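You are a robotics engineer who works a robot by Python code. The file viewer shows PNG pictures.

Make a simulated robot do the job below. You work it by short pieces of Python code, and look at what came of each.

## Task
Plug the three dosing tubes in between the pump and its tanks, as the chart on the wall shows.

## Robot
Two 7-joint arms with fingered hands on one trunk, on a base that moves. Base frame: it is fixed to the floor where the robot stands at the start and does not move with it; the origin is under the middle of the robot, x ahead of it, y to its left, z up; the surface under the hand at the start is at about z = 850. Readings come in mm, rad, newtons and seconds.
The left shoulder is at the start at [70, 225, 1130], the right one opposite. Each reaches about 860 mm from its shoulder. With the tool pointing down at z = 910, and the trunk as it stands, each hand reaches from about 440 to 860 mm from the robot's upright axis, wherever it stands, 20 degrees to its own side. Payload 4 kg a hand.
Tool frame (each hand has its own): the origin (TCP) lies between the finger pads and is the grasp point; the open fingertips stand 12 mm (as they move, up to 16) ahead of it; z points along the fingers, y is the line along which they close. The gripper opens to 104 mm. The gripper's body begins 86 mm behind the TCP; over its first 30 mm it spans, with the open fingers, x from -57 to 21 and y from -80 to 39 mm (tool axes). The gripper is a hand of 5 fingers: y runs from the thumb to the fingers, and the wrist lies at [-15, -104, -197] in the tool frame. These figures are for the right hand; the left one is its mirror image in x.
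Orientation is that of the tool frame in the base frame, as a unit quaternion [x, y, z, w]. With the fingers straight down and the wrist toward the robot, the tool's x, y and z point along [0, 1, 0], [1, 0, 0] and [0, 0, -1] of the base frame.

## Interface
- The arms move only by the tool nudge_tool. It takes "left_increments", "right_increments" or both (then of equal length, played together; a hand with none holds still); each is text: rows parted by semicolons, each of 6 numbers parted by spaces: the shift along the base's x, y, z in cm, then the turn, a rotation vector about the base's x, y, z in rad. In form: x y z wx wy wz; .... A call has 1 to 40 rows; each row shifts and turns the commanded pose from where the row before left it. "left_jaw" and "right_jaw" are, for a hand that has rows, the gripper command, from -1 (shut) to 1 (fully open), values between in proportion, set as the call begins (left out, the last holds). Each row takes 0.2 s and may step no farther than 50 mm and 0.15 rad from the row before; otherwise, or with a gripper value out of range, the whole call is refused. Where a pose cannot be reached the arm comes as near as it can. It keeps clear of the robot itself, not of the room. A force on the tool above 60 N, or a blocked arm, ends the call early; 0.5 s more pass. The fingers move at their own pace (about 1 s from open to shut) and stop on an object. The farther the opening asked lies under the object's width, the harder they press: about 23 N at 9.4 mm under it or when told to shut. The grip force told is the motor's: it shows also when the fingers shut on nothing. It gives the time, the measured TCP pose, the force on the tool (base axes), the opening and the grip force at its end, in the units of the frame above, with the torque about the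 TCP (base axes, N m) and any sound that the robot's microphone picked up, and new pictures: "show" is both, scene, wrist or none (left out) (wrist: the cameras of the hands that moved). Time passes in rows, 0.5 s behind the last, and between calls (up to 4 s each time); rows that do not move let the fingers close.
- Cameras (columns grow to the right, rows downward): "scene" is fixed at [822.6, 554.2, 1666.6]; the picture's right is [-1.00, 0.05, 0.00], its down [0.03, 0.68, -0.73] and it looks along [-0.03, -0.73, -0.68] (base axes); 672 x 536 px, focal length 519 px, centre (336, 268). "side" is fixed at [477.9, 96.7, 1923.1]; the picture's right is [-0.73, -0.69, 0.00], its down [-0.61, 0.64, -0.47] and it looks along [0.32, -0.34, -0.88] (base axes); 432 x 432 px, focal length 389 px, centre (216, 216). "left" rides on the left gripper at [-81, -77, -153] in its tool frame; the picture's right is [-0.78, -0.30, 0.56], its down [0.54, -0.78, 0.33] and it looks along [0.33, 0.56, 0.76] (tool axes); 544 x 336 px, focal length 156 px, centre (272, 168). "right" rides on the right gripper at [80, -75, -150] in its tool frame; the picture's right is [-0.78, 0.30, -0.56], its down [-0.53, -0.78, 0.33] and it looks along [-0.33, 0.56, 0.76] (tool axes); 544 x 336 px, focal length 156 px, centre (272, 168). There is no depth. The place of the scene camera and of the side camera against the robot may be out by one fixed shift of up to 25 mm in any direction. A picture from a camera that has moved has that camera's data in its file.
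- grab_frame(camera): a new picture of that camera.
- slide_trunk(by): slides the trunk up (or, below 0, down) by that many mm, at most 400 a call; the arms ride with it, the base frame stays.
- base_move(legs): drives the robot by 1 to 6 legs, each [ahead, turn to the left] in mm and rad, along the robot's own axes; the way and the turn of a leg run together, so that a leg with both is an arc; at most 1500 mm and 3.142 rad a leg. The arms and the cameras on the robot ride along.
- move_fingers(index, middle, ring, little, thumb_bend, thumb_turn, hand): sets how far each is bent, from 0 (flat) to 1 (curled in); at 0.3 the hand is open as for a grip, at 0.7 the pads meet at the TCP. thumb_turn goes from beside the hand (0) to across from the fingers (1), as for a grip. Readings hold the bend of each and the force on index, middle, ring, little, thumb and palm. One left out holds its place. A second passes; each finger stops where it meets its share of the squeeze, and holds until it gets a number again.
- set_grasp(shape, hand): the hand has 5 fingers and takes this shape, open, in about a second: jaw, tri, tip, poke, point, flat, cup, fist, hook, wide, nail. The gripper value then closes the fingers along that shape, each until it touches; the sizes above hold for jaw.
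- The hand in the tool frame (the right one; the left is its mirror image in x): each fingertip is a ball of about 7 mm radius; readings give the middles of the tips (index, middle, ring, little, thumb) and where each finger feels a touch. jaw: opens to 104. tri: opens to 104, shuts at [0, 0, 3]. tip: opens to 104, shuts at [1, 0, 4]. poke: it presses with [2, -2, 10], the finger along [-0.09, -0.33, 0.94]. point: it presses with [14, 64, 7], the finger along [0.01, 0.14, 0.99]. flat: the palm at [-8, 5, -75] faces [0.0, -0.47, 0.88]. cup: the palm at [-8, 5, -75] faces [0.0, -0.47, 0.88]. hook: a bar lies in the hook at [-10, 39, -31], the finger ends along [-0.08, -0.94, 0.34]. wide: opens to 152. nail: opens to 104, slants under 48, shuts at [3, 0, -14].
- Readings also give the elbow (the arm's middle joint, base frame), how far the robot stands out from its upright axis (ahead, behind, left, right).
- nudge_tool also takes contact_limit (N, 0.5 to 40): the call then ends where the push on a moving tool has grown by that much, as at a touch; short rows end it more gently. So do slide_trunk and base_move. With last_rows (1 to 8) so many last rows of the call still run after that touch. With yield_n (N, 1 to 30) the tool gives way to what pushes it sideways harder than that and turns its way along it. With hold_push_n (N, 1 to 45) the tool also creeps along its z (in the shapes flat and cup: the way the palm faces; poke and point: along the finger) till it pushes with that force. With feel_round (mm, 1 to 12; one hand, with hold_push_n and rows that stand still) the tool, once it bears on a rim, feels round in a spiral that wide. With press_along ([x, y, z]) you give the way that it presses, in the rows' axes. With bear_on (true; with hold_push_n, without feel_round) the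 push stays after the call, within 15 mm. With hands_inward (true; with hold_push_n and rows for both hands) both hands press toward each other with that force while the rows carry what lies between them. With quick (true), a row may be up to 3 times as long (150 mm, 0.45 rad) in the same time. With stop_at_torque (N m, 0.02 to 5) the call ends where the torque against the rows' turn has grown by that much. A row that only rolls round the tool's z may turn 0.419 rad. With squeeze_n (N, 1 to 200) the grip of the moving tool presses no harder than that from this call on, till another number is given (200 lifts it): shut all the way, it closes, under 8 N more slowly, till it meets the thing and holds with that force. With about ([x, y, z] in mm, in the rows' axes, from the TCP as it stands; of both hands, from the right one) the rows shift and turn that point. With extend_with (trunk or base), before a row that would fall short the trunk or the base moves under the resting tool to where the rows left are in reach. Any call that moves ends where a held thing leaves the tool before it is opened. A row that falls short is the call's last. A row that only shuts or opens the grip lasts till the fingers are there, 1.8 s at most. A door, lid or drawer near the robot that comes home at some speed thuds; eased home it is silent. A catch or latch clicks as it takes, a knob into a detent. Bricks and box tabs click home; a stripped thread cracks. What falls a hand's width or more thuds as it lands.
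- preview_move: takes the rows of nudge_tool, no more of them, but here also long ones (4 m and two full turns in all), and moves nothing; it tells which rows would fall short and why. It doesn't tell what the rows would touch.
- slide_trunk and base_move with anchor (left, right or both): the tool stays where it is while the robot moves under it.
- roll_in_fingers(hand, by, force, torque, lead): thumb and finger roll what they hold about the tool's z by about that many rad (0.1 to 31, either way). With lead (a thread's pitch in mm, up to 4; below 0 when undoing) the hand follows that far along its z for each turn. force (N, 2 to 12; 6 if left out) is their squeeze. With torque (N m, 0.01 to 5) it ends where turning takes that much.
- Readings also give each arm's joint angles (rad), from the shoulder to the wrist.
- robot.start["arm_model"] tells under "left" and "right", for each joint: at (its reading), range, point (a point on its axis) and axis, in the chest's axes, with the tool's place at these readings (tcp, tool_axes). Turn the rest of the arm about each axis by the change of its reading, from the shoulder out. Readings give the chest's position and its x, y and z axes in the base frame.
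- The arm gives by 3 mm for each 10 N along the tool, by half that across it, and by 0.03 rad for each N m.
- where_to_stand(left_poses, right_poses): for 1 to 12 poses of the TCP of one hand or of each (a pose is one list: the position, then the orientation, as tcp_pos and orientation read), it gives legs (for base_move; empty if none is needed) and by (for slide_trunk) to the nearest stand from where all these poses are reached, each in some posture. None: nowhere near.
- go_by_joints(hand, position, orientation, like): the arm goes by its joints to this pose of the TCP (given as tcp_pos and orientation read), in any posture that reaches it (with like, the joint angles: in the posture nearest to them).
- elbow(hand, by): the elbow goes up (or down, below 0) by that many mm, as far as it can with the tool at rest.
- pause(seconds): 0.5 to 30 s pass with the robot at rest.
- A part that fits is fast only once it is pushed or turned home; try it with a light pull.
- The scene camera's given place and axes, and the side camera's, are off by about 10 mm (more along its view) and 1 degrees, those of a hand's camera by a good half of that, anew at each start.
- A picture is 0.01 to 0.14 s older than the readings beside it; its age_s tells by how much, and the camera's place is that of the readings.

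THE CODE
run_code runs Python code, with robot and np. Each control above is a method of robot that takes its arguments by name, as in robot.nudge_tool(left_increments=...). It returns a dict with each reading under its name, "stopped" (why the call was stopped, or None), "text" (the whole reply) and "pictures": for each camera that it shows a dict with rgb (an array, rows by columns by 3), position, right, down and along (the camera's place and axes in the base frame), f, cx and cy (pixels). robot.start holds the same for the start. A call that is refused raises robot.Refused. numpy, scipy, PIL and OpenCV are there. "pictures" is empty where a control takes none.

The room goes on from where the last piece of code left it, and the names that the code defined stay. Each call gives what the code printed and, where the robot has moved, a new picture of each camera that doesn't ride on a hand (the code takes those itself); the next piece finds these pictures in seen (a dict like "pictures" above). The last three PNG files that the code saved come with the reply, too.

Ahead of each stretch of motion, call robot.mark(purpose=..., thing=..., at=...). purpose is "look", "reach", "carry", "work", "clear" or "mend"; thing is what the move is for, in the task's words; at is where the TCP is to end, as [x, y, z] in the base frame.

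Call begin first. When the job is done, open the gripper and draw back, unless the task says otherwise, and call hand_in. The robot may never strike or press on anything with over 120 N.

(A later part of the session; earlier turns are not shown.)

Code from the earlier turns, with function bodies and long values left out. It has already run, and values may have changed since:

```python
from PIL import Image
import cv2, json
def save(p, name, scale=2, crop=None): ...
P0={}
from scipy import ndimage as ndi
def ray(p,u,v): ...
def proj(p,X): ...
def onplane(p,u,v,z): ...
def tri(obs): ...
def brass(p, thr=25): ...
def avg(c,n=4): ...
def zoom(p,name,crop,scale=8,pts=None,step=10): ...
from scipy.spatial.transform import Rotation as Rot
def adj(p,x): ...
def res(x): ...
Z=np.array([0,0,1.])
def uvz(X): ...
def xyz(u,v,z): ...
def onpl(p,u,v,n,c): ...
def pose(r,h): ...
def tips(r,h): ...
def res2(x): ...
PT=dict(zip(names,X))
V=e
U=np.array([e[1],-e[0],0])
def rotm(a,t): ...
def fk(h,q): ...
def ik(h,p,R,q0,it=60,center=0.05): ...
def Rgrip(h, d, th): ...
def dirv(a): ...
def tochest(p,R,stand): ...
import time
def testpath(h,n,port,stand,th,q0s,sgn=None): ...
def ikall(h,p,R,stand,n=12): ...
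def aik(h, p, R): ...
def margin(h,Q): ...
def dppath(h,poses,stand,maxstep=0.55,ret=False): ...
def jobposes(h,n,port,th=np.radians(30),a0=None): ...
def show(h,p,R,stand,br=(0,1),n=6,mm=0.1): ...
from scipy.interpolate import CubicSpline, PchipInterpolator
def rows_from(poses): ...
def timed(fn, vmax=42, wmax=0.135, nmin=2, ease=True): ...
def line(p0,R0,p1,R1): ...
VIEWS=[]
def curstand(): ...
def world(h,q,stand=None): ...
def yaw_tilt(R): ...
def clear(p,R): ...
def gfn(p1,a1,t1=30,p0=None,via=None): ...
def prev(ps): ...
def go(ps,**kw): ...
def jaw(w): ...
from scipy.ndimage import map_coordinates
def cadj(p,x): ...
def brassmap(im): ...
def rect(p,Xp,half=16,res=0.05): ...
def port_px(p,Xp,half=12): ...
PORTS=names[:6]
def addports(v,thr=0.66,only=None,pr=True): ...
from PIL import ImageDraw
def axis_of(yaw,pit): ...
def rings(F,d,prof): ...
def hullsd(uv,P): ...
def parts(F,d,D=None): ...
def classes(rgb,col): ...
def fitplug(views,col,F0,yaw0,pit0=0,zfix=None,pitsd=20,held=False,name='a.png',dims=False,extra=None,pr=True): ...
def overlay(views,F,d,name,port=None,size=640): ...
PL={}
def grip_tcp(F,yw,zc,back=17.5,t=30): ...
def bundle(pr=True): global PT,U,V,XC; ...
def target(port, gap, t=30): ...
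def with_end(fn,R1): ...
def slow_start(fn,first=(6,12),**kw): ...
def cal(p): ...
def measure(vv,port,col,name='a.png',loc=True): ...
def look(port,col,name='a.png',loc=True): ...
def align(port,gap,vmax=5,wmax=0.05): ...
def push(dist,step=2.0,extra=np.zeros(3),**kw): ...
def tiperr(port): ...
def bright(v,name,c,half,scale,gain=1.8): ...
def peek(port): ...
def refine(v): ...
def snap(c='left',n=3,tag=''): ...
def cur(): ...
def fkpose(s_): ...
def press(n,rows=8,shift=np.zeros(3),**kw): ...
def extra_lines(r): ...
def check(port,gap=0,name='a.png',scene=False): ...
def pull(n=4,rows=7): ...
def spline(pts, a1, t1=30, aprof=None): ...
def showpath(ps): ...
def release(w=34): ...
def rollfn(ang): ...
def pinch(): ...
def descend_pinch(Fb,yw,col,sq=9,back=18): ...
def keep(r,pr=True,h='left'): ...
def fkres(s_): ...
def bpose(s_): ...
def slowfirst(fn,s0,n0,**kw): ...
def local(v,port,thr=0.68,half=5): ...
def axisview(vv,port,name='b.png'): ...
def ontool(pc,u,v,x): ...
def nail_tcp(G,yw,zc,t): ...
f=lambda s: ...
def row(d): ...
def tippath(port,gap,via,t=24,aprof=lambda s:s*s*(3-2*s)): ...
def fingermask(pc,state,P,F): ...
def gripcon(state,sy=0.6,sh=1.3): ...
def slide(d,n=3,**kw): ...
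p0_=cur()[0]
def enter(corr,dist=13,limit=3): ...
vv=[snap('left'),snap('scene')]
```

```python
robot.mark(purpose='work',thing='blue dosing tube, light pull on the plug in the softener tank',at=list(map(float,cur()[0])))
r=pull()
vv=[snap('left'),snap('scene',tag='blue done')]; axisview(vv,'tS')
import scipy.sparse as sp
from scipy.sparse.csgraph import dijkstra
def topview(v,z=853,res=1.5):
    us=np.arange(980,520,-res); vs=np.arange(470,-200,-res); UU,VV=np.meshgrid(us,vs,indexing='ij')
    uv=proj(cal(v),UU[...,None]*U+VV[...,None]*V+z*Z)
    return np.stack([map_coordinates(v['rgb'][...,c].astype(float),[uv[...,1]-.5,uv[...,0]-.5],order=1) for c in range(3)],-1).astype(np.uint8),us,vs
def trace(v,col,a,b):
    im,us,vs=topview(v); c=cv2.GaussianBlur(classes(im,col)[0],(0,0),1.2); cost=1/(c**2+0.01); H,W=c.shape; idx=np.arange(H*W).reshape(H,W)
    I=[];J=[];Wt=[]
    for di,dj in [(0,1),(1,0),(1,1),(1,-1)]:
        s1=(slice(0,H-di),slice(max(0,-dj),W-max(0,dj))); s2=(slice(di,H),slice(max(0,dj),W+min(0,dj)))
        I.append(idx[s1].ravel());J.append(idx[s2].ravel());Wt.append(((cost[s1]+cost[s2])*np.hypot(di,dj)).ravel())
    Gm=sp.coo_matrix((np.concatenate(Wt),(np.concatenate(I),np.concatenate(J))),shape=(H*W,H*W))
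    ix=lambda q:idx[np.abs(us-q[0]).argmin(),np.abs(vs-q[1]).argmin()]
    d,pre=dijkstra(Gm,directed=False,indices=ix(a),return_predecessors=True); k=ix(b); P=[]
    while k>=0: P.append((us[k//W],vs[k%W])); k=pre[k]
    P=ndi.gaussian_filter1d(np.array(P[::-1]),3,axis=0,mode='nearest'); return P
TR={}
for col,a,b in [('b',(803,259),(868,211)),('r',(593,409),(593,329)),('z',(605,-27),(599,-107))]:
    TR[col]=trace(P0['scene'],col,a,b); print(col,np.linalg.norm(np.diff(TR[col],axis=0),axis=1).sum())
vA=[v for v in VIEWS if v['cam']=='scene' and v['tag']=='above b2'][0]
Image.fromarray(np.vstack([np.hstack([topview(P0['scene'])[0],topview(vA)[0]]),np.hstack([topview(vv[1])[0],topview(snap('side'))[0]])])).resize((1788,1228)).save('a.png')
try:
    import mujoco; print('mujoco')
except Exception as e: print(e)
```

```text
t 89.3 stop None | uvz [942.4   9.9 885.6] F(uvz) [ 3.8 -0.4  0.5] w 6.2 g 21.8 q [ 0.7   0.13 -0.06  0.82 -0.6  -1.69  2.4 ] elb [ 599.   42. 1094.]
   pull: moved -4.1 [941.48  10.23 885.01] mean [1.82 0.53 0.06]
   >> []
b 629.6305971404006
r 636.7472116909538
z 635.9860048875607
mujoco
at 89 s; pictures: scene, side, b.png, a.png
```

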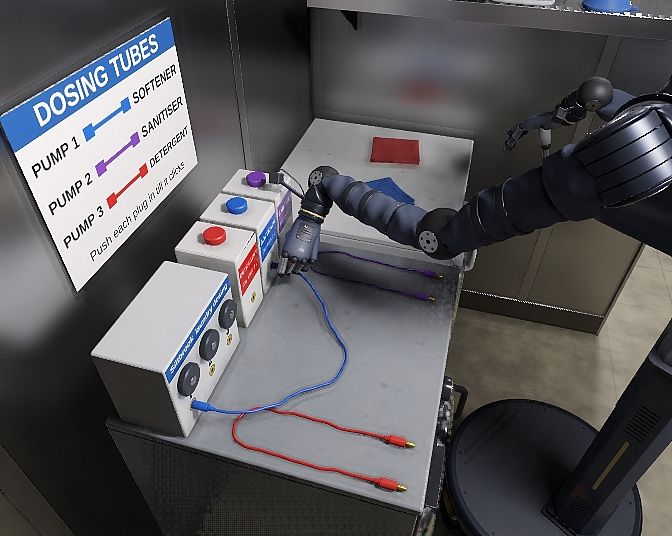

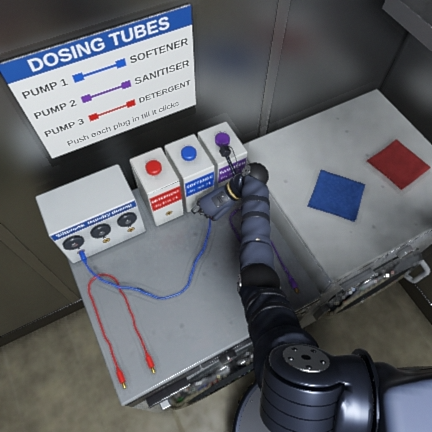

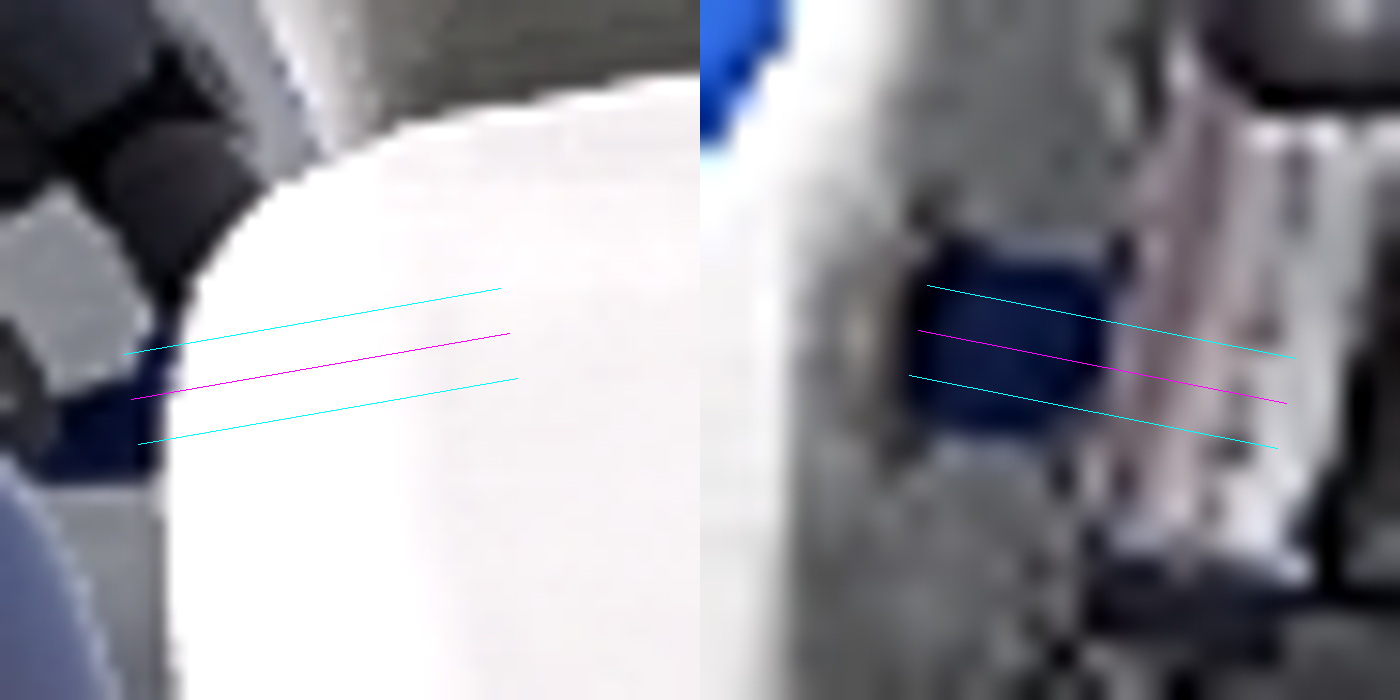

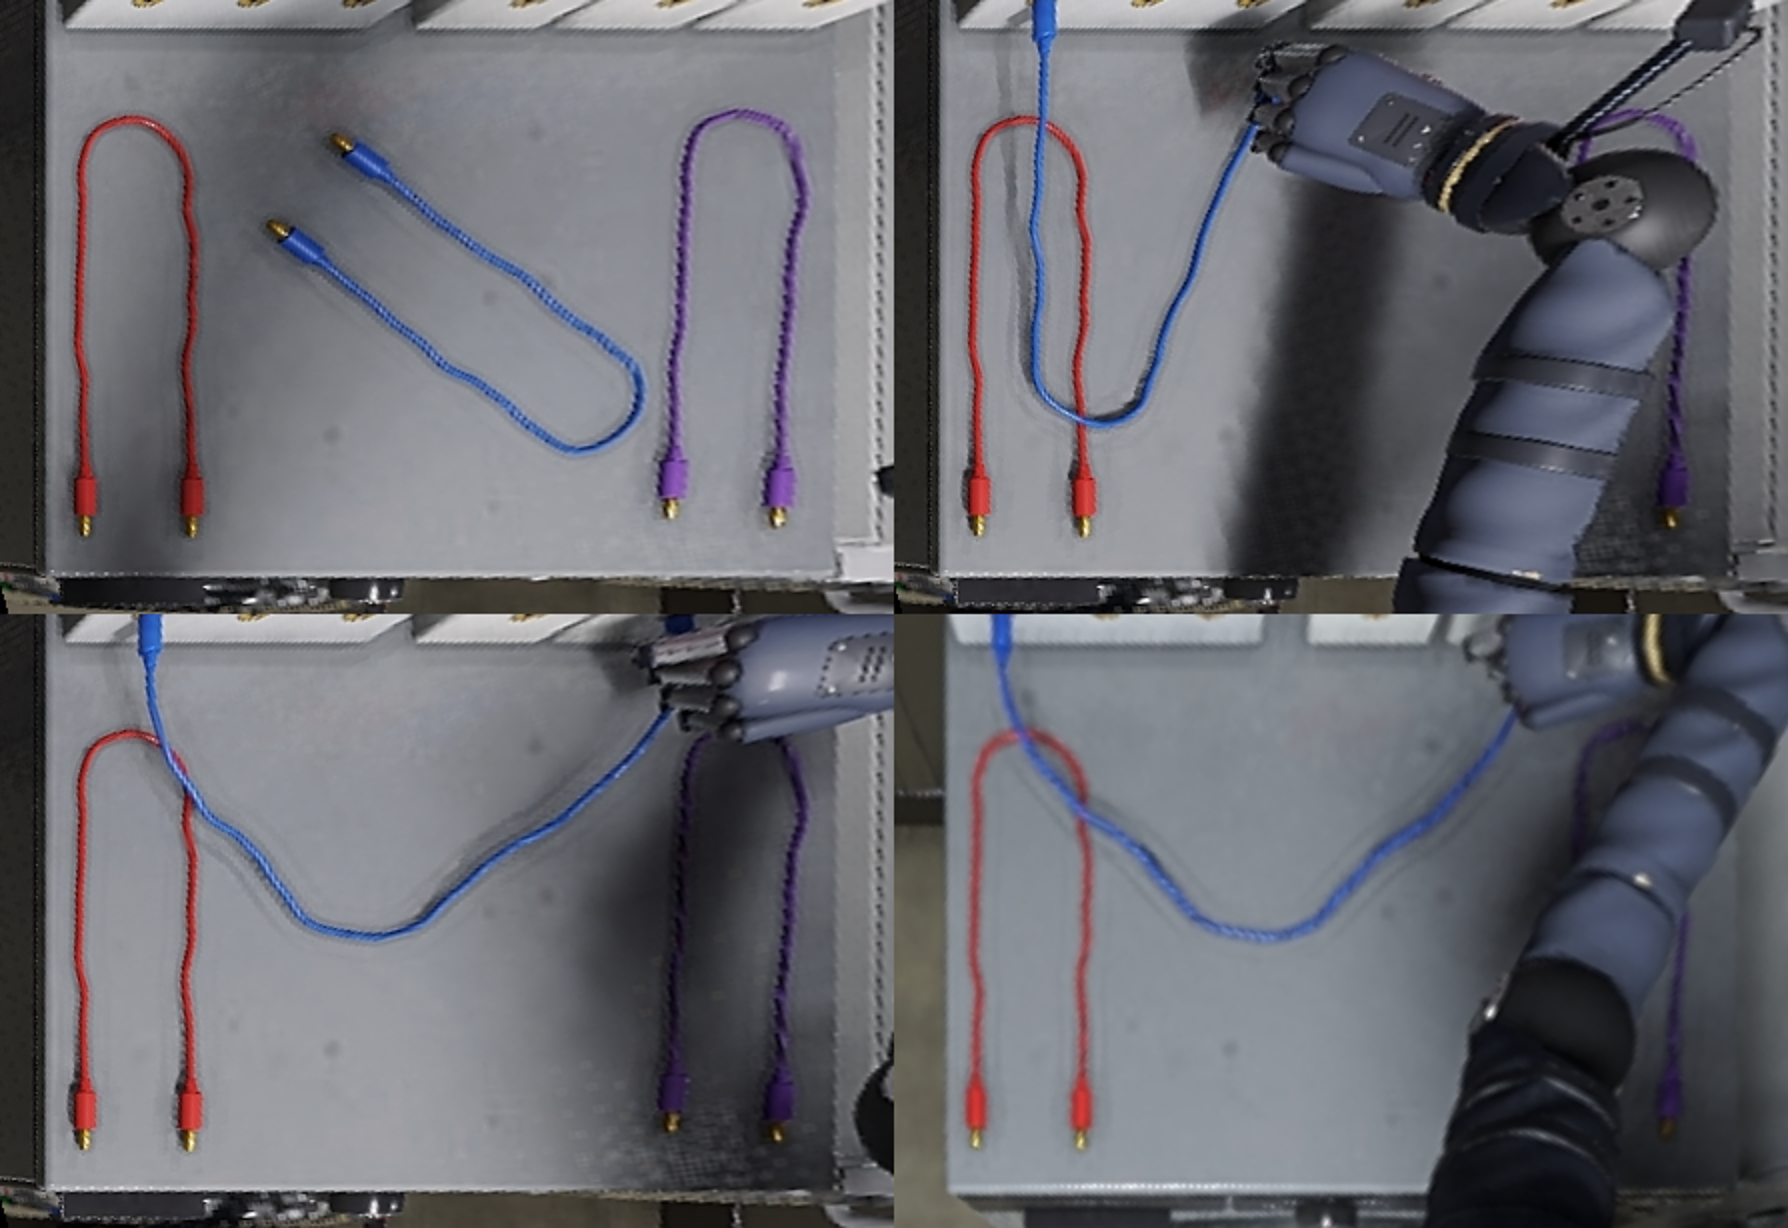

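```python
import mujoco
def resample(P,n):
    s=np.r_[0,np.cumsum(np.linalg.norm(np.diff(P,axis=0),axis=1))]; t=np.linspace(29,s[-1]-29,n+1); return np.c_[np.interp(t,s,P[:,0]),np.interp(t,s,P[:,1])]
NS=22
ENDS={'b':((803,259,52.5),(868,211,52.5)),'r':((593,409,-180),(593,329,-180)),'z':((605,-27,-182),(599,-107,-182))}
def tube_xml(col,EI,mp,mu,tor=1.0):
    (a,b)=ENDS[col]; da=np.array([np.cos(np.radians(a[2])),np.sin(np.radians(a[2])),0]); db=np.array([np.cos(np.radians(b[2])),np.sin(np.radians(b[2])),0])
    P=np.c_[resample(TR[col],NS),np.full(NS+1,857.)]; P[0,:2]=a[:2]-da[:2]*28; P[-1,:2]=b[:2]-db[:2]*28; P=P/1000
    f=lambda x:' '.join('%.5f'%t for t in x); L=np.linalg.norm(P[1]-P[0]); k=EI/L
    ct={'b':1,'r':2,'z':4}[col]; G=f'friction="{mu} 0.002 0.0001" condim="3"'
    def plug(d,n): return f'<geom type="capsule" fromto="{f(d*0.006)} {f(d*0.022)}" size="0.007" mass="{mp}" {G}/><geom type="capsule" fromto="{f(d*0.028)} {f(d*0.041)}" size="0.0035" mass="0.002" {G}/><site name="{n}F" pos="{f(d*0.028)}"/><site name="{n}R" pos="0 0 0"/>'
    s=f'<body name="{col}1" pos="{f(P[0])}"><freejoint/>'+plug(da,col+'1')
    for i in range(NS):
        s+=f'<body name="{col}s{i}" pos="{f(P[i]-P[i-1]) if i else "0 0 0"}"><joint type="ball" stiffness="{k}" damping="{k*0.05}" armature="2e-6"/><geom type="capsule" fromto="0 0 0 {f(P[i+1]-P[i])}" size="0.0028" mass="{0.024*L}" {G}/>'
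    s+=f'<body name="{col}2" pos="{f(P[-1]-P[-2])}"><joint type="ball" stiffness="{k}" damping="{k*0.05}" armature="2e-6"/>'+plug(db,col+'2')+'</body>'*(NS+2)
    mc=''.join(f'<body name="m{col}{j}" mocap="true" pos="{f(Q)}"/>' for j,Q in ((1,P[0]),(2,P[-1])))
    eq=''.join(f'<weld name="w{col}{j}" body1="m{col}{j}" body2="{col}{j}" active="false" solref="0.004 1" solimp="0.99 0.999 0.001" torquescale="1"/>' for j in (1,2))
    return s+mc,eq
class Sim:
    def __init__(s,cols,EI,mp,mu):
        B=[tube_xml(c,EI,mp,mu) for c in cols]; G=f'friction="{mu} 0.002 0.0001"'
        x=f'<mujoco><option timestep="0.002" integrator="implicitfast" cone="elliptic" impratio="5"/><worldbody><geom type="box" pos="0.836 0.136 0.8" size="0.284 0.3 0.05" {G}/><geom type="box" pos="0.85 -0.5 0.8" size="0.28 0.3 0.05" {G}/><geom type="box" pos="1.04 0.14 0.865" size="0.081 0.285 0.015" {G}/>'+''.join(b[0] for b in B)+'</worldbody><equality>'+''.join(b[1] for b in B)+'</equality></mujoco>'
        s.m=mujoco.MjModel.from_xml_string(x); s.d=mujoco.MjData(s.m); s.cols=cols; mujoco.mj_step(s.m,s.d,200); s.log=[]
    def plug(s,n):
        F=s.d.site(n+'F').xpos*1000; Rr=s.d.site(n+'R').xpos*1000; e=F-Rr; return np.r_[F,np.degrees(np.arctan2(e[1],e[0]))]
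    def shape(s,c): return np.array([s.d.site(c+'1F').xpos]+[s.d.body(f'{c}s{i}').xpos for i in range(NS)]+[s.d.body(c+'2').xpos,s.d.site(c+'2F').xpos])*1000
    def carry(s,n,way,T=4.0,track=None):
        # way: list of (u,v,z,yaw) for the plug's front, after the present pose
        m,d=s.m,s.d; mid=m.body('m'+n).mocapid[0]; d.mocap_pos[mid]=d.body(n).xpos; q0=d.body(n).xquat.copy(); d.mocap_quat[mid]=q0; d.eq_active[m.equality('w'+n).id]=1
        p0=s.plug(n)
        while p0[3]-way[0][3]>180: p0[3]-=360
        while p0[3]-way[0][3]<-180: p0[3]+=360
        W=np.array([p0]+list(way),float); t=np.r_[0,np.cumsum(np.sqrt(np.linalg.norm(np.diff(W*[1,1,1,2],axis=0),axis=1)))]; cs=CubicSpline(t/t[-1],W,bc_type='natural'); R0=Rot.from_quat(np.r_[q0[1:],q0[0]])
        N=int(T/0.02)
        for i in range(N+40):
            x=min(1,i/N); w=cs(x*x*(3-2*x)*0.5+0.5*x); a=np.radians(w[3]); d.mocap_pos[mid]=(w[:3]-28*np.array([np.cos(a),np.sin(a),0]))/1000
            q=(Rot.from_rotvec([0,0,a-np.radians(p0[3])])*R0).as_quat(); d.mocap_quat[mid]=np.r_[q[3],q[:3]]; mujoco.mj_step(m,d,10)
            if i%(N//5)==0 or i==N+39: s.log.append(s.shape(n[0]))
            if track: s.tr.append(s.plug(track))
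W_B1=[(830,290,885,40),(885,365,900,12),(959,384,900,0)]; W_B2=[(900,120,900,-15),(900,20,900,-3),(959,9.6,900,0)]
TBA=trace(vA,'b',(935,340),(870,200))
t0=time.time()
for EI in [1e-4,3e-4,1e-3,3e-3]:
  for mp in [0.004,0.012]:
    for mu in [0.4,0.9]:
        sm=Sim('b',EI,mp,mu); sm.carry('b1',W_B1,3); sh=sm.shape('b'); i=sh[:,0].argmin()
        print(EI,mp,mu,'free',sm.plug('b2').round(),'apex',sh[i].round(),'touch at',np.argmax(sh[:,2]<856)*26,round(time.time()-t0))
print('seen free (928,184,-23) apex',TBA[TBA[:,0].argmin()])
```

```text
0.0001 0.004 0.4 free [866. 213. 857.  74.] apex [697. 200. 853.] touch at 182 5
0.0001 0.004 0.9 free [866. 211. 857.  67.] apex [704. 187. 853.] touch at 182 9
0.0001 0.012 0.4 free [867. 212. 857.  68.] apex [695. 203. 853.] touch at 182 14
0.0001 0.012 0.9 free [868. 211. 857.  59.] apex [704. 187. 853.] touch at 182 18
0.0003 0.004 0.4 free [906. 203. 857.   5.] apex [656. 295. 853.] touch at 208 23
0.0003 0.004 0.9 free [869. 212. 857.  68.] apex [686. 214. 853.] touch at 234 26
0.0003 0.012 0.4 free [878. 195. 857.   3.] apex [647. 318. 853.] touch at 208 30
0.0003 0.012 0.9 free [868. 211. 857.  64.] apex [681. 221. 853.] touch at 234 34
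0.001 0.004 0.4 free [911. 204. 857. -26.] apex [659. 339. 853.] touch at 260 37
0.001 0.004 0.9 free [893. 191. 857. -24.] apex [652. 340. 853.] touch at 260 40
0.001 0.012 0.4 free [877. 186. 857. -36.] apex [653. 364. 853.] touch at 260 43
0.001 0.012 0.9 free [875. 185. 857. -27.] apex [648. 354. 853.] touch at 260 47
0.003 0.004 0.4 free [911. 206. 857. -30.] apex [661. 346. 853.] touch at 312 49
0.003 0.004 0.9 free [902. 198. 857. -32.] apex [658. 349. 853.] touch at 312 51
0.003 0.012 0.4 free [889. 191. 857. -37.] apex [657. 360. 853.] touch at 312 54
0.003 0.012 0.9 free [876. 185. 857. -39.] apex [654. 367. 853.] touch at 312 57
seen free (928,184,-23) apex [663.6 315.5]
at 89 s; pictures: none, as the robot has not moved
```

```python
def draw(sims,labels,name,cols=4):
    tiles=[]
    for sm,lb in zip(sims,labels):
        im=Image.new('RGB',(480,380),(90,90,90)); dr=ImageDraw.Draw(im); T=lambda q:((560-q[1])*0.6,(1000-q[0])*0.6)
        dr.rectangle([T((959,436)),T((552,-165))],fill=(200,200,200))
        for n in PORTS: x,y=T(uvz(PT[n])); dr.ellipse([x-3,y-3,x+3,y+3],fill=(200,160,0))
        for i,sh in enumerate(sm.log): dr.line([T(q) for q in sh],fill=(255-25*i,150,40*i%255),width=1)
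        for c in sm.cols:
            sh=sm.shape(c); col={'b':(0,60,255),'r':(255,0,0),'z':(150,0,200)}[c]; dr.line([T(q) for q in sh],fill=col,width=3)
            dr.line([T(q) for q in sh[:2]],fill=col,width=8); dr.line([T(q) for q in sh[-2:]],fill=col,width=8)
        dr.text((4,2),lb,fill=(255,255,0)); tiles.append(np.array(im))
    while len(tiles)%cols: tiles.append(tiles[0]*0)
    Image.fromarray(np.vstack([np.hstack(tiles[i:i+cols]) for i in range(0,len(tiles),cols)])).save(name)
import copy
PARS=[(5e-4,0.004,0.5),(1e-3,0.003,0.5)]
BASE=[]
for pr_ in PARS:
    sm=Sim('brz',*pr_); sm.carry('b1',W_B1,2); sm.carry('b2',W_B2,2); BASE.append(sm)
def clone(sm):
    c=copy.copy(sm); c.d=copy.copy(sm.d); c.log=[]; c.tr=[]; return c
OPT={
 'A r1->tD':('r1','r2',[(600,385,885,-170),(670,240,905,-105),(790,135,908,-45),(900,114,900,-5),(945,114,900,0)]),
 'B r2->p3':('r2','r1',[(600,305,885,-170),(680,170,905,-100),(800,170,908,-35),(900,230,900,-3),(945,234,900,0)]),
 'C r2->tD':('r2','r1',[(600,305,885,-170),(690,160,905,-105),(800,100,908,-45),(900,112,900,-5),(945,114,900,0)]),
 'D r1->p3':('r1','r2',[(600,385,885,-170),(680,230,905,-105),(800,190,908,-40),(900,230,900,-5),(945,234,900,0)]),
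}
t0=time.time(); sims=[];lbs=[]
for b_,pr_ in zip(BASE,PARS):
    for k,(n,o,way) in OPT.items():
        sm=clone(b_); sm.carry(n,way,4,track=o); tr=np.array(sm.tr); sims.append(sm); lbs.append(f'{k} {pr_} free {sm.plug(o).round()}')
        print(lbs[-1],'min u',tr[:,0].min().round(),'max v',tr[:,1].max().round(),'min z',tr[:,2].min().round(),round(time.time()-t0))
draw(sims,lbs,'a.png')
```

```text
A r1->tD (0.0005, 0.004, 0.5) free [592. 334. 857. 155.] min u 591.0 max v 336.0 min z 857.0 14
B r2->p3 (0.0005, 0.004, 0.5) free [ 592.  413.  857. -162.] min u 592.0 max v 413.0 min z 857.0 23
C r2->tD (0.0005, 0.004, 0.5) free [ 588.  410.  857. -179.] min u 588.0 max v 410.0 min z 857.0 36
D r1->p3 (0.0005, 0.004, 0.5) free [592. 328. 857. 176.] min u 591.0 max v 329.0 min z 857.0 50
A r1->tD (0.001, 0.003, 0.5) free [583. 322. 857. 153.] min u 582.0 max v 331.0 min z 857.0 61
B r2->p3 (0.001, 0.003, 0.5) free [ 580.  403.  857. -162.] min u 580.0 max v 409.0 min z 857.0 70
C r2->tD (0.001, 0.003, 0.5) free [519. 406. 850. 164.] min u 519.0 max v 413.0 min z 850.0 79
D r1->p3 (0.001, 0.003, 0.5) free [592. 325. 857. 178.] min u 592.0 max v 330.0 min z 857.0 89
at 89 s; pictures: a.png
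```

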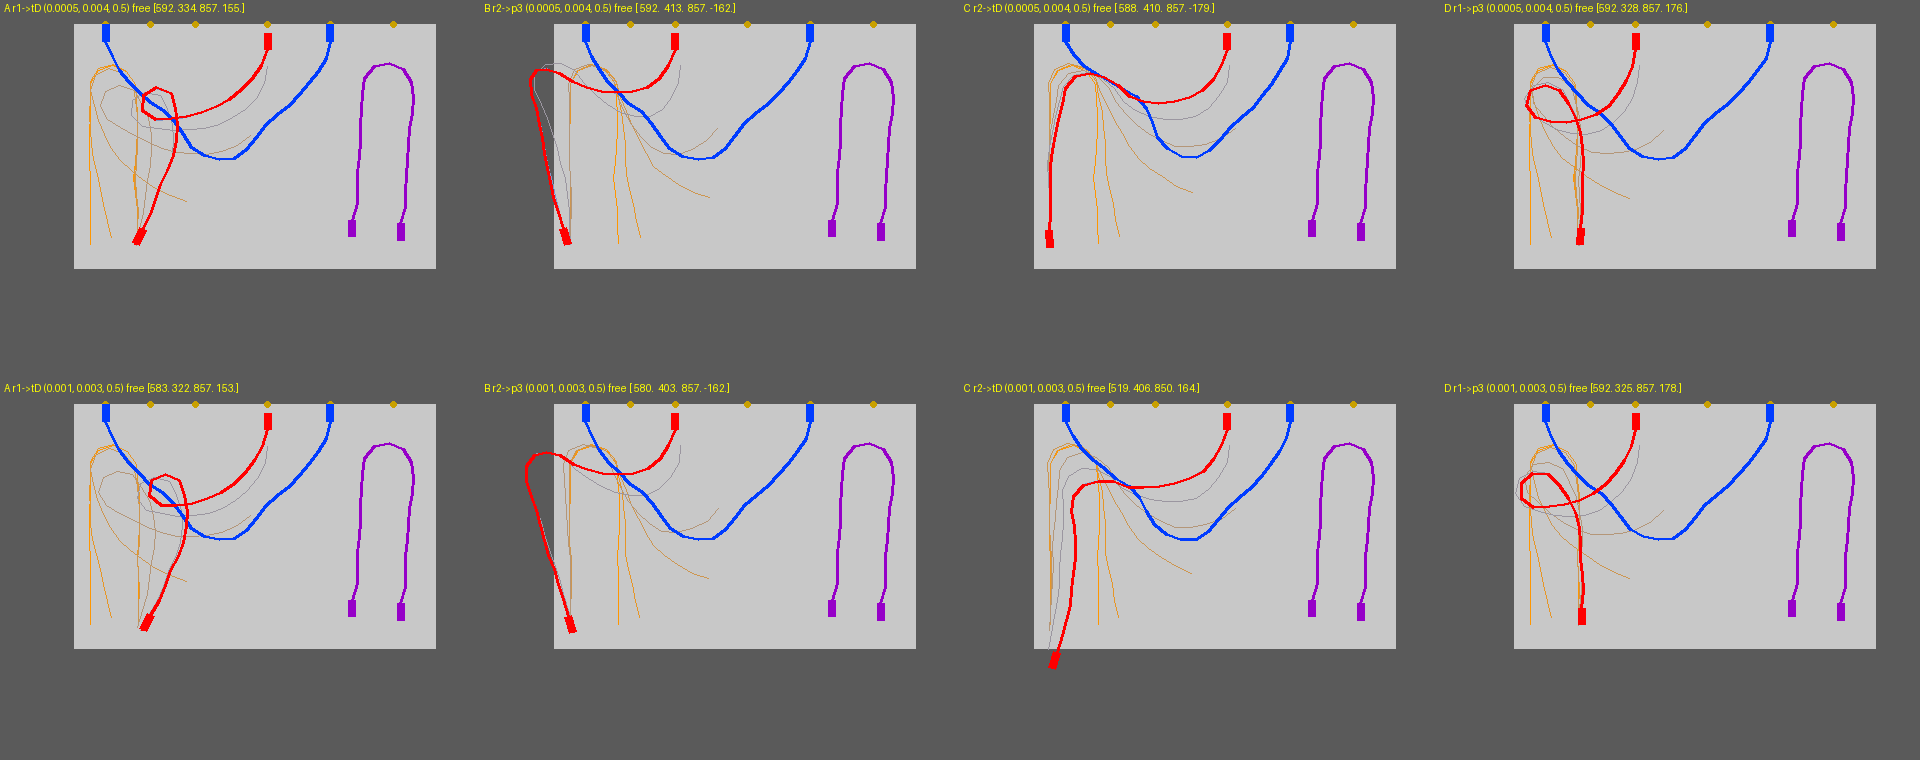

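```python
def moment(sm,n):
    b=sm.m.body(n[0]+'s0' if n[1]=='1' else n); j=b.jntadr[0]; q=sm.d.qpos[sm.m.jnt_qposadr[j]:][:4]
    w=Rot.from_quat(np.r_[q[1:],q[0]]).as_rotvec()*sm.m.jnt_stiffness[j]; return np.round(sm.d.body(n).xmat.reshape(3,3)@w*1000,1)
SEC={'B then r1->tD':(1,'r1',[(600,385,890,-160),(670,240,915,-100),(790,135,912,-45),(900,114,900,-5),(945,114,900,0)]),
     'D then r2->tD':(3,'r2',[(600,305,890,-170),(690,160,915,-105),(800,100,912,-45),(900,112,900,-5),(945,114,900,0)])}
PUR={'z2->p2':('z2','z1',[(606,-115,890,-172),(690,-110,915,-110),(780,60,925,-55),(860,280,915,-10),(945,309,900,0)]),
     'z1->tZ':('z1','z2',[(610,-45,890,-172),(690,-140,915,-105),(800,-130,912,-40),(900,-98,900,-3),(945,-95,900,0)]),
     'z2->tZ':('z2','z1',[(606,-125,890,-172),(690,-190,915,-105),(800,-150,912,-40),(900,-98,900,-3),(945,-95,900,0)]),
     'z1->p2':('z1','z2',[(610,-35,890,-172),(690,-20,915,-110),(780,120,925,-55),(860,290,915,-10),(945,309,900,0)])}
s2=[];l2=[]; t0=time.time()
for j,pr_ in enumerate(PARS):
    for k,(i,n,way) in SEC.items():
        sm=clone(sims[4*j+i]); sm.carry(n,way,4); s2.append(sm); l2.append(f'{k} {pr_}'); print(l2[-1],moment(sm,'r1'),moment(sm,'r2'),'max z',sm.shape('r')[:,2].max().round(),'blue',moment(sm,'b2'))
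for j,pr_ in enumerate(PARS):
    for k,(n,o,way) in PUR.items():
        sm=clone(s2[2*j]); sm.carry(n,way,4,track=o); tr=np.array(sm.tr); s2.append(sm); l2.append(f'{k} {pr_} free {sm.plug(o).round()}'); print(l2[-1],moment(sm,n),'min u',tr[:,0].min().round(),'min v',tr[:,1].min().round(),'min z',tr[:,2].min().round(),round(time.time()-t0))
draw(s2,l2,'a.png')
```

```text
B then r1->tD (0.0005, 0.004, 0.5) [-1.5 -2.3 -2.2] [0.1 2.6 0.9] max z 900.0 blue [0.1 2.6 5.1]
D then r2->tD (0.0005, 0.004, 0.5) [-0.1 -2.3  2.4] [0.1 2.6 4.5] max z 900.0 blue [0.1 2.6 5.2]
B then r1->tD (0.001, 0.003, 0.5) [-1.7 -3.5 -2.5] [-0.   3.1  0. ] max z 901.0 blue [-0.3  3.6 10.1]
D then r2->tD (0.001, 0.003, 0.5) [-0.2 -3.1  5.1] [0.  3.8 7. ] max z 901.0 blue [-0.3  3.6 10.1]
z2->p2 (0.0005, 0.004, 0.5) free [ 613.   -0.  856. -143.] [ 2.2  1.3 -3.7] min u 605.0 min v -39.0 min z 856.0 52
z1->tZ (0.0005, 0.004, 0.5) free [ 617. -124.  857. -145.] [-0.4 -2.6 -3. ] min u 598.0 min v -124.0 min z 857.0 64
z2->tZ (0.0005, 0.004, 0.5) free [ 613.  -43.  857. -139.] [0.8 2.9 5.2] min u 605.0 min v -43.0 min z 857.0 74
z1->p2 (0.0005, 0.004, 0.5) free [ 644.   -3.  857. -119.] [-4.9 -3.   6. ] min u 598.0 min v -119.0 min z 856.0 91
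z2->p2 (0.001, 0.003, 0.5) free [723.  86. 856. -65.] [0.6 3.5 1.6] min u 605.0 min v -44.0 min z 856.0 101
z1->tZ (0.001, 0.003, 0.5) free [ 631. -122.  857. -147.] [-0.7 -3.8 -6. ] min u 599.0 min v -124.0 min z 857.0 109
z2->tZ (0.001, 0.003, 0.5) free [ 614.  -49.  857. -128.] [ 1.1  4.1 11.9] min u 605.0 min v -49.0 min z 857.0 115
z1->p2 (0.001, 0.003, 0.5) free [707. 391. 856. 121.] [-8.6 -5.6  4.5] min u 554.0 min v -112.0 min z 856.0 128
at 89 s; pictures: a.png
```

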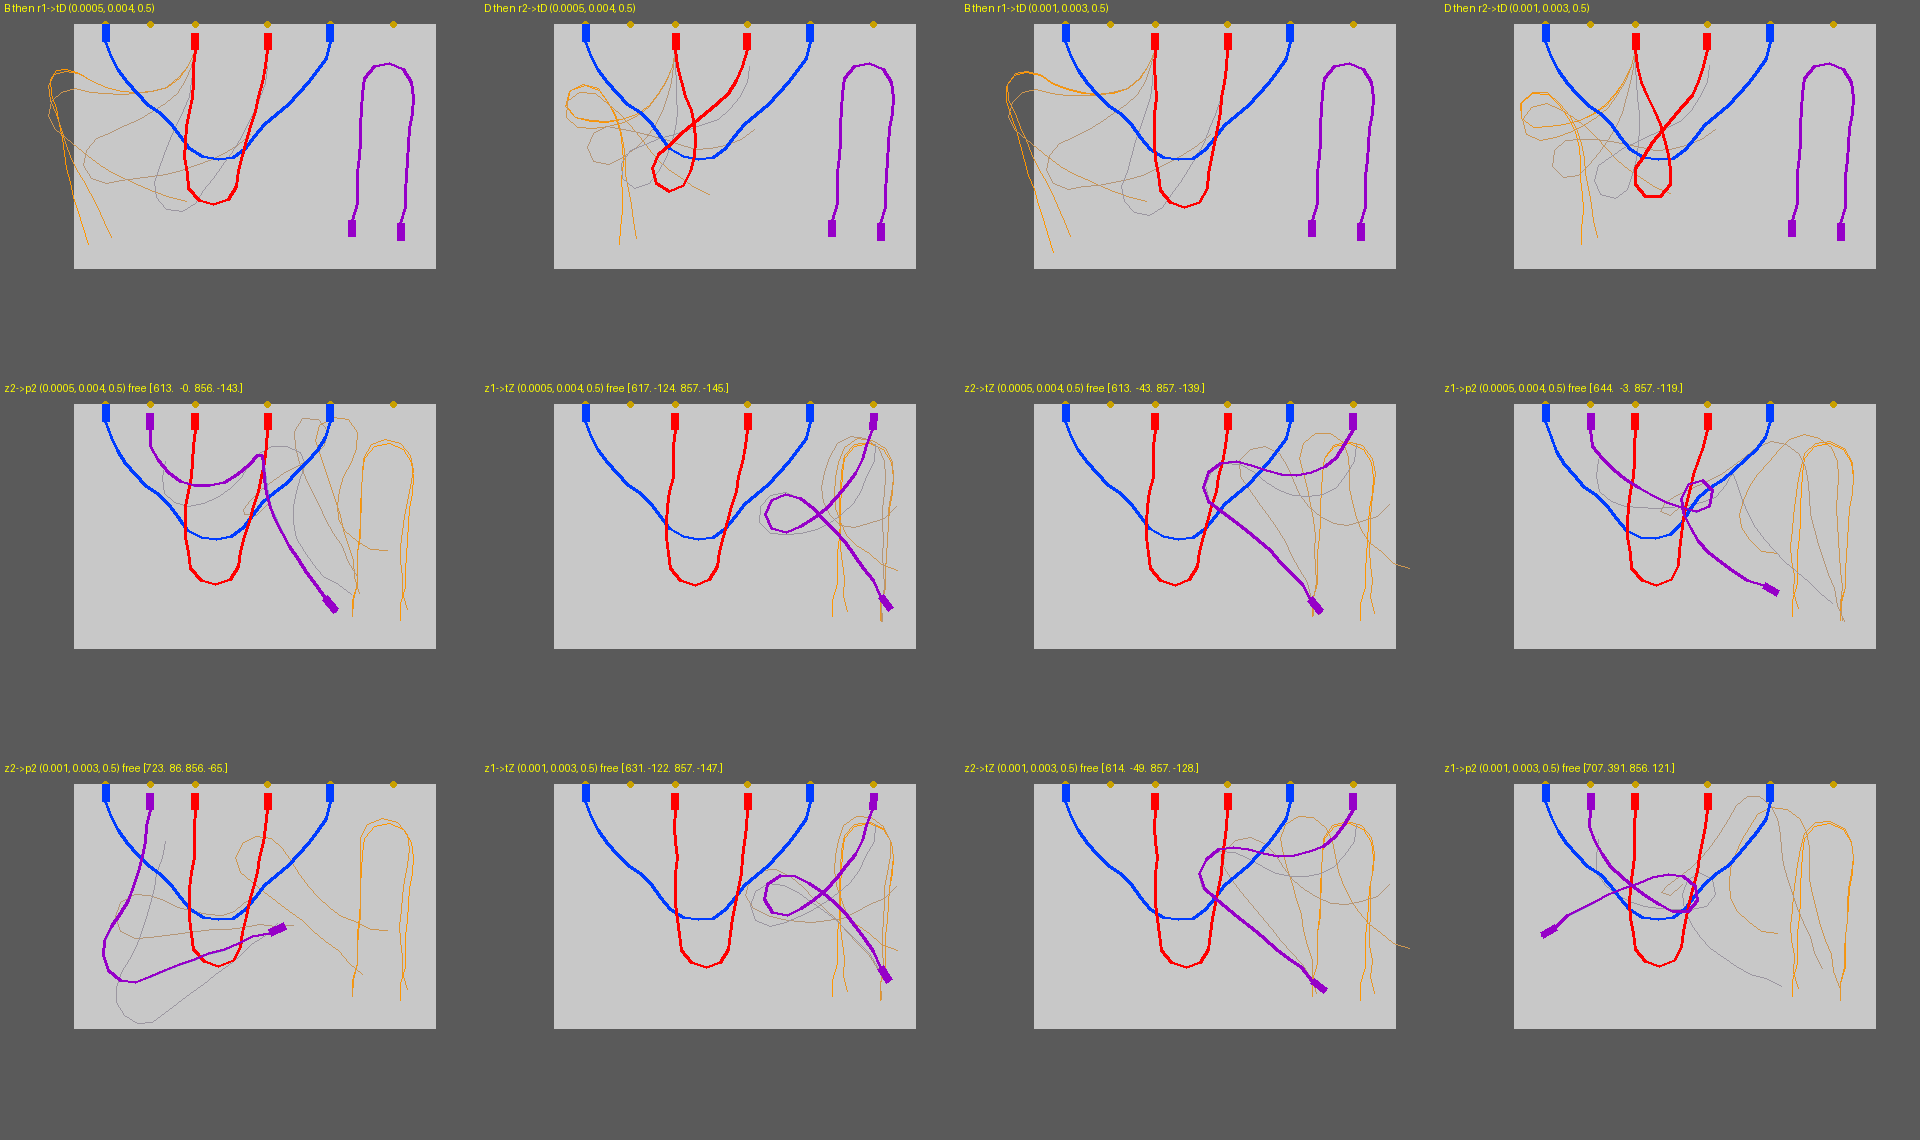

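```python
s=bundle()
vs=snap('scene',n=5)
for n in ['r1','r2','z1','z2']:
    a=ENDS[n[0]][int(n[1])-1]; PL[n]=fitplug([P0['scene'],P0['side']] if n!='z1' else [P0['scene']],n[0],xyz(a[0],a[1],857),a[2],zfix=857,pitsd=0.3,name=None)
TH=23
def above(Fp,yw,h=26,back=20.5): return nail_tcp(Fp-dirv(yw)*back,yw,857.5+h,TH)
Fp,yw,_=PL['r2']; pA=above(Fp,yw); print(uvz(pA))
p,R=cur()
fn=spline([p-U*16+Z*28,xyz(810,110,955),xyz(665,285,925),pA],yw,TH,aprof=lambda s:np.interp(s,[0,0.12,0.25,0.85,0.97,1],[0,0,0.1,0.92,1,1]))
ps=timed(fn,vmax=42,wmax=0.145); showpath(ps); print(prev(ps))
m,qs=dppath('left',ps,curstand(),ret=True); print(m); print(qs[::3])
```

```text
ang -19.049014435499434 rms 0.33231077671935666
p1 [959.3  383.68 899.86]
p2 [959.25 308.82 899.84]
p3 [959.28 233.86 899.87]
tD [959.28 113.83 899.86]
tS [959.26   8.87 899.86]
tZ [959.3  -95.88 899.88]
b1 [809.05 266.01 858.48]
left [-2.7022, -0.6702, -10.0947, -0.0004, -0.0009, -0.0126] sd [0.5446, 0.6938, 0.6862, 0.0017, 0.0014, 0.0019] sd p1 [0.67 0.75 0.62]
   start [ 0.  -0.4  0. ] [ 1.2  0.5 -0.3]
   up [-0.1  0.   0. ] [-0.5 -0.5 -0.3]
   W1 [ 0.1  0.1 -0.1] [-0.3  0.4  0.4]
   W2 [-0.  -0.  -0.3] [-0.1  0.2 -0.3]
   b1 down [0.1 0.1 0.2] [-0.  -0.1  0.3]
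   above b2 [ 0.  -0.   0.1] [-0.  -0.2 -0.3]
    [-0.2  0.1 -0.1] [ 0.  -0.4  0.3]
front uvz [594.9  408.41 856.91] yaw -180.5 pitch 0.1 dims [ 7.5  28.2   3.45 15.8 ] sd [0.15 0.14 0.18 0.5  0.29]
front uvz [594.43 328.71 856.91] yaw -180.7 pitch 0.1 dims [ 7.5  28.2   3.45 15.8 ] sd [0.17 0.16 0.18 0.57 0.29]
front uvz [606.8  -29.15 857.  ] yaw -185.8 pitch -0.0 dims [ 7.5  28.2   3.45 15.8 ] sd [0.3  0.37 0.2  1.27 0.3 ]
front uvz [ 600.39 -109.26  856.93] yaw -185.8 pitch -0.0 dims [ 7.5  28.2   3.45 15.8 ] sd [0.27 0.28 0.19 0.99 0.3 ]
[611.17 328.8  869.78]
[941.  10. 885.] [11. 24.] | [936.   8. 898.] [11. 24.] | [924.  11. 914.] [ 8. 24.] | [909.  19. 925.] [ 0. 24.] | [891.  34. 934.] [-8. 24.] | [878.  44. 939.] [-16.  24.] | [865.  56. 944.] [-24.  24.] | [851.  68. 948.] [-32.  24.] | [837.  82. 951.] [-40.  24.] | [823.  96. 953.] [-47.  24.] | [808. 112. 955.] [-55.  24.] | [794. 128. 956.] [-63.  24.] | [780. 144. 957.] [-71.  24.] | [766. 161. 956.] [-79.  24.] | [753. 177. 955.] [-87.  23.] | [739. 194. 953.] [-95.  23.] | [727. 210. 951.] [-103.   23.] | [714. 226. 947.] [-111.   23.] | [702. 241. 944.] [-119.   23.] | [691. 255. 939.] [-127.   23.] | [680. 267. 934.] [-135.   23.] | [670. 279. 928.] [-143.   23.] | [661. 289. 922.] [-150.   23.] | [653. 298. 916.] [-158.   23.] | [644. 306. 908.] [-166.   23.] | [629. 317. 892.] [-174.   23.] | [619. 324. 879.] [180.  23.] | [611. 329. 870.] [179.  23.] | 
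True
0.2960322534585199
[[ 0.72  0.01  0.25  0.82 -0.91 -1.59  2.3 ]
 [ 0.51 -0.05  0.24  1.31 -0.91 -1.64  1.95]
 [ 0.19  0.04  0.21  1.8  -0.62 -1.55  1.53]
 [-0.04  0.06  0.41  2.07 -0.23 -1.37  1.04]
 [-0.11 -0.01  0.78  2.16  0.31 -1.36  0.34]
 [-0.19  0.11  1.01  2.05  0.8  -1.52 -0.14]
 [-0.34  0.31  1.06  1.84  1.18 -1.62 -0.51]
 [-0.54  0.54  0.95  1.63  1.49 -1.64 -0.88]
 [-0.62  0.72  0.79  1.46  1.63 -1.71 -1.26]
 [-0.66  0.78  0.65  1.36  1.63 -1.71 -1.55]]
at 89 s; pictures: scene, side
```

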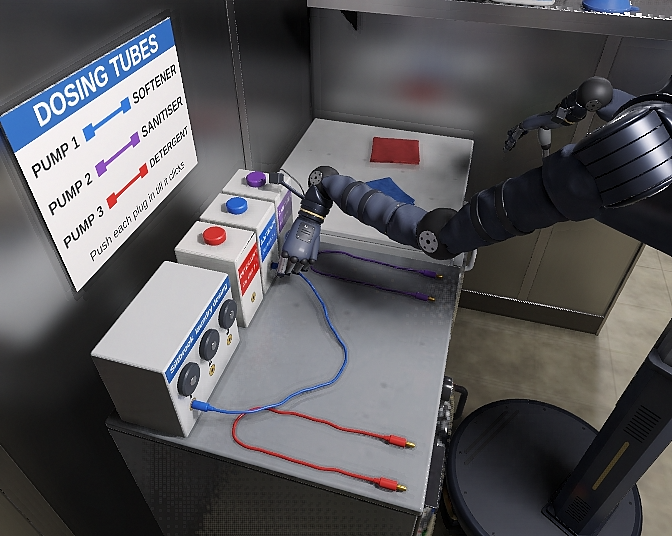

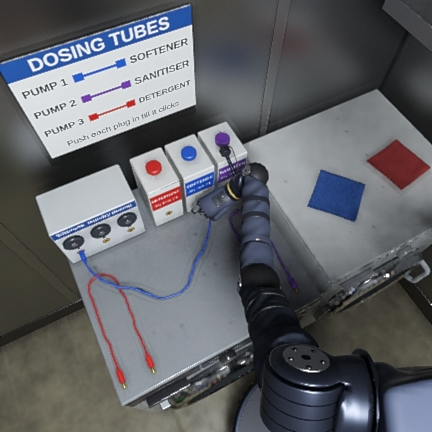

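```python
robot.mark(purpose='clear',thing='blue dosing tube, plug in the softener tank',at=list(map(float,p-U*16+Z*28)))
r=release(27)
p,R=cur()
def smoothprof(a,b):
    # 0 before a, 1 after b, steady in between with soft ends
    xs=np.linspace(0,1,201); w=np.clip(np.minimum((xs-a)/0.12,(b-xs)/0.12),0,1); c=np.r_[0,np.cumsum((w[1:]+w[:-1])/2)]; c/=c[-1]
    return lambda s:float(np.interp(s,xs,c))
fn=spline([p-U*16+Z*28,xyz(810,110,955),xyz(665,285,925),pA],yw,TH,aprof=smoothprof(0.10,0.97))
ps=timed(fn,vmax=42,wmax=0.14)
robot.mark(purpose='reach',thing='red dosing tube, first plug',at=list(map(float,pA-Z*26)))
r=go(ps); print(uvz(cur()[0]),yaw_tilt(cur()[1]),r['left_fingertips'])
vl=snap('left',tag='above r2'); save(vl,'b.png',2); addports(vl)
Fp,yw,_=fitplug([vl],'r',Fp,yw,zfix=857,pitsd=0.3,held=True,name='a.png')
```

```text
t 91.7 stop None | uvz [942.3  10.1 886.8] F(uvz) [-0.5  0.3  0.2] w 27.1 g 0.1 q [ 0.71  0.13 -0.06  0.81 -0.6  -1.69  2.4 ] elb [ 599.   41. 1095.]
t 97.6 stop None | uvz [607.9 330.5 868. ] F(uvz) [-0.3  0.1 -0.3] w 26.8 g 0.1 q [-0.78  0.89  0.54  1.36  1.81 -1.56 -1.58] elb [ 421.  419. 1178.]
[607.81 330.27 868.02] (np.float64(179.35187560606948), np.float64(23.076603827701284)) [[-2.6, 21.1, -13.7], [8.6, -4.0, -47.0], [25.5, -6.4, -55.9], [35.9, -8.5, -61.7], [-2.5, -21.2, -14.9]]
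left above r2 [('p3', 0.67, [0.4, -0.6]), ('tD', 0.97, [1.4, -0.4]), ('tZ', 0.83, [1.4, -0.4])]
front uvz [595.15 331.23 856.98] yaw -181.3 pitch -0.2 dims [ 7.5  28.2   3.45 15.8 ] sd [0.14 0.14 0.2  0.56 0.3 ]
at 98 s; pictures: scene, side, b.png, a.png
```

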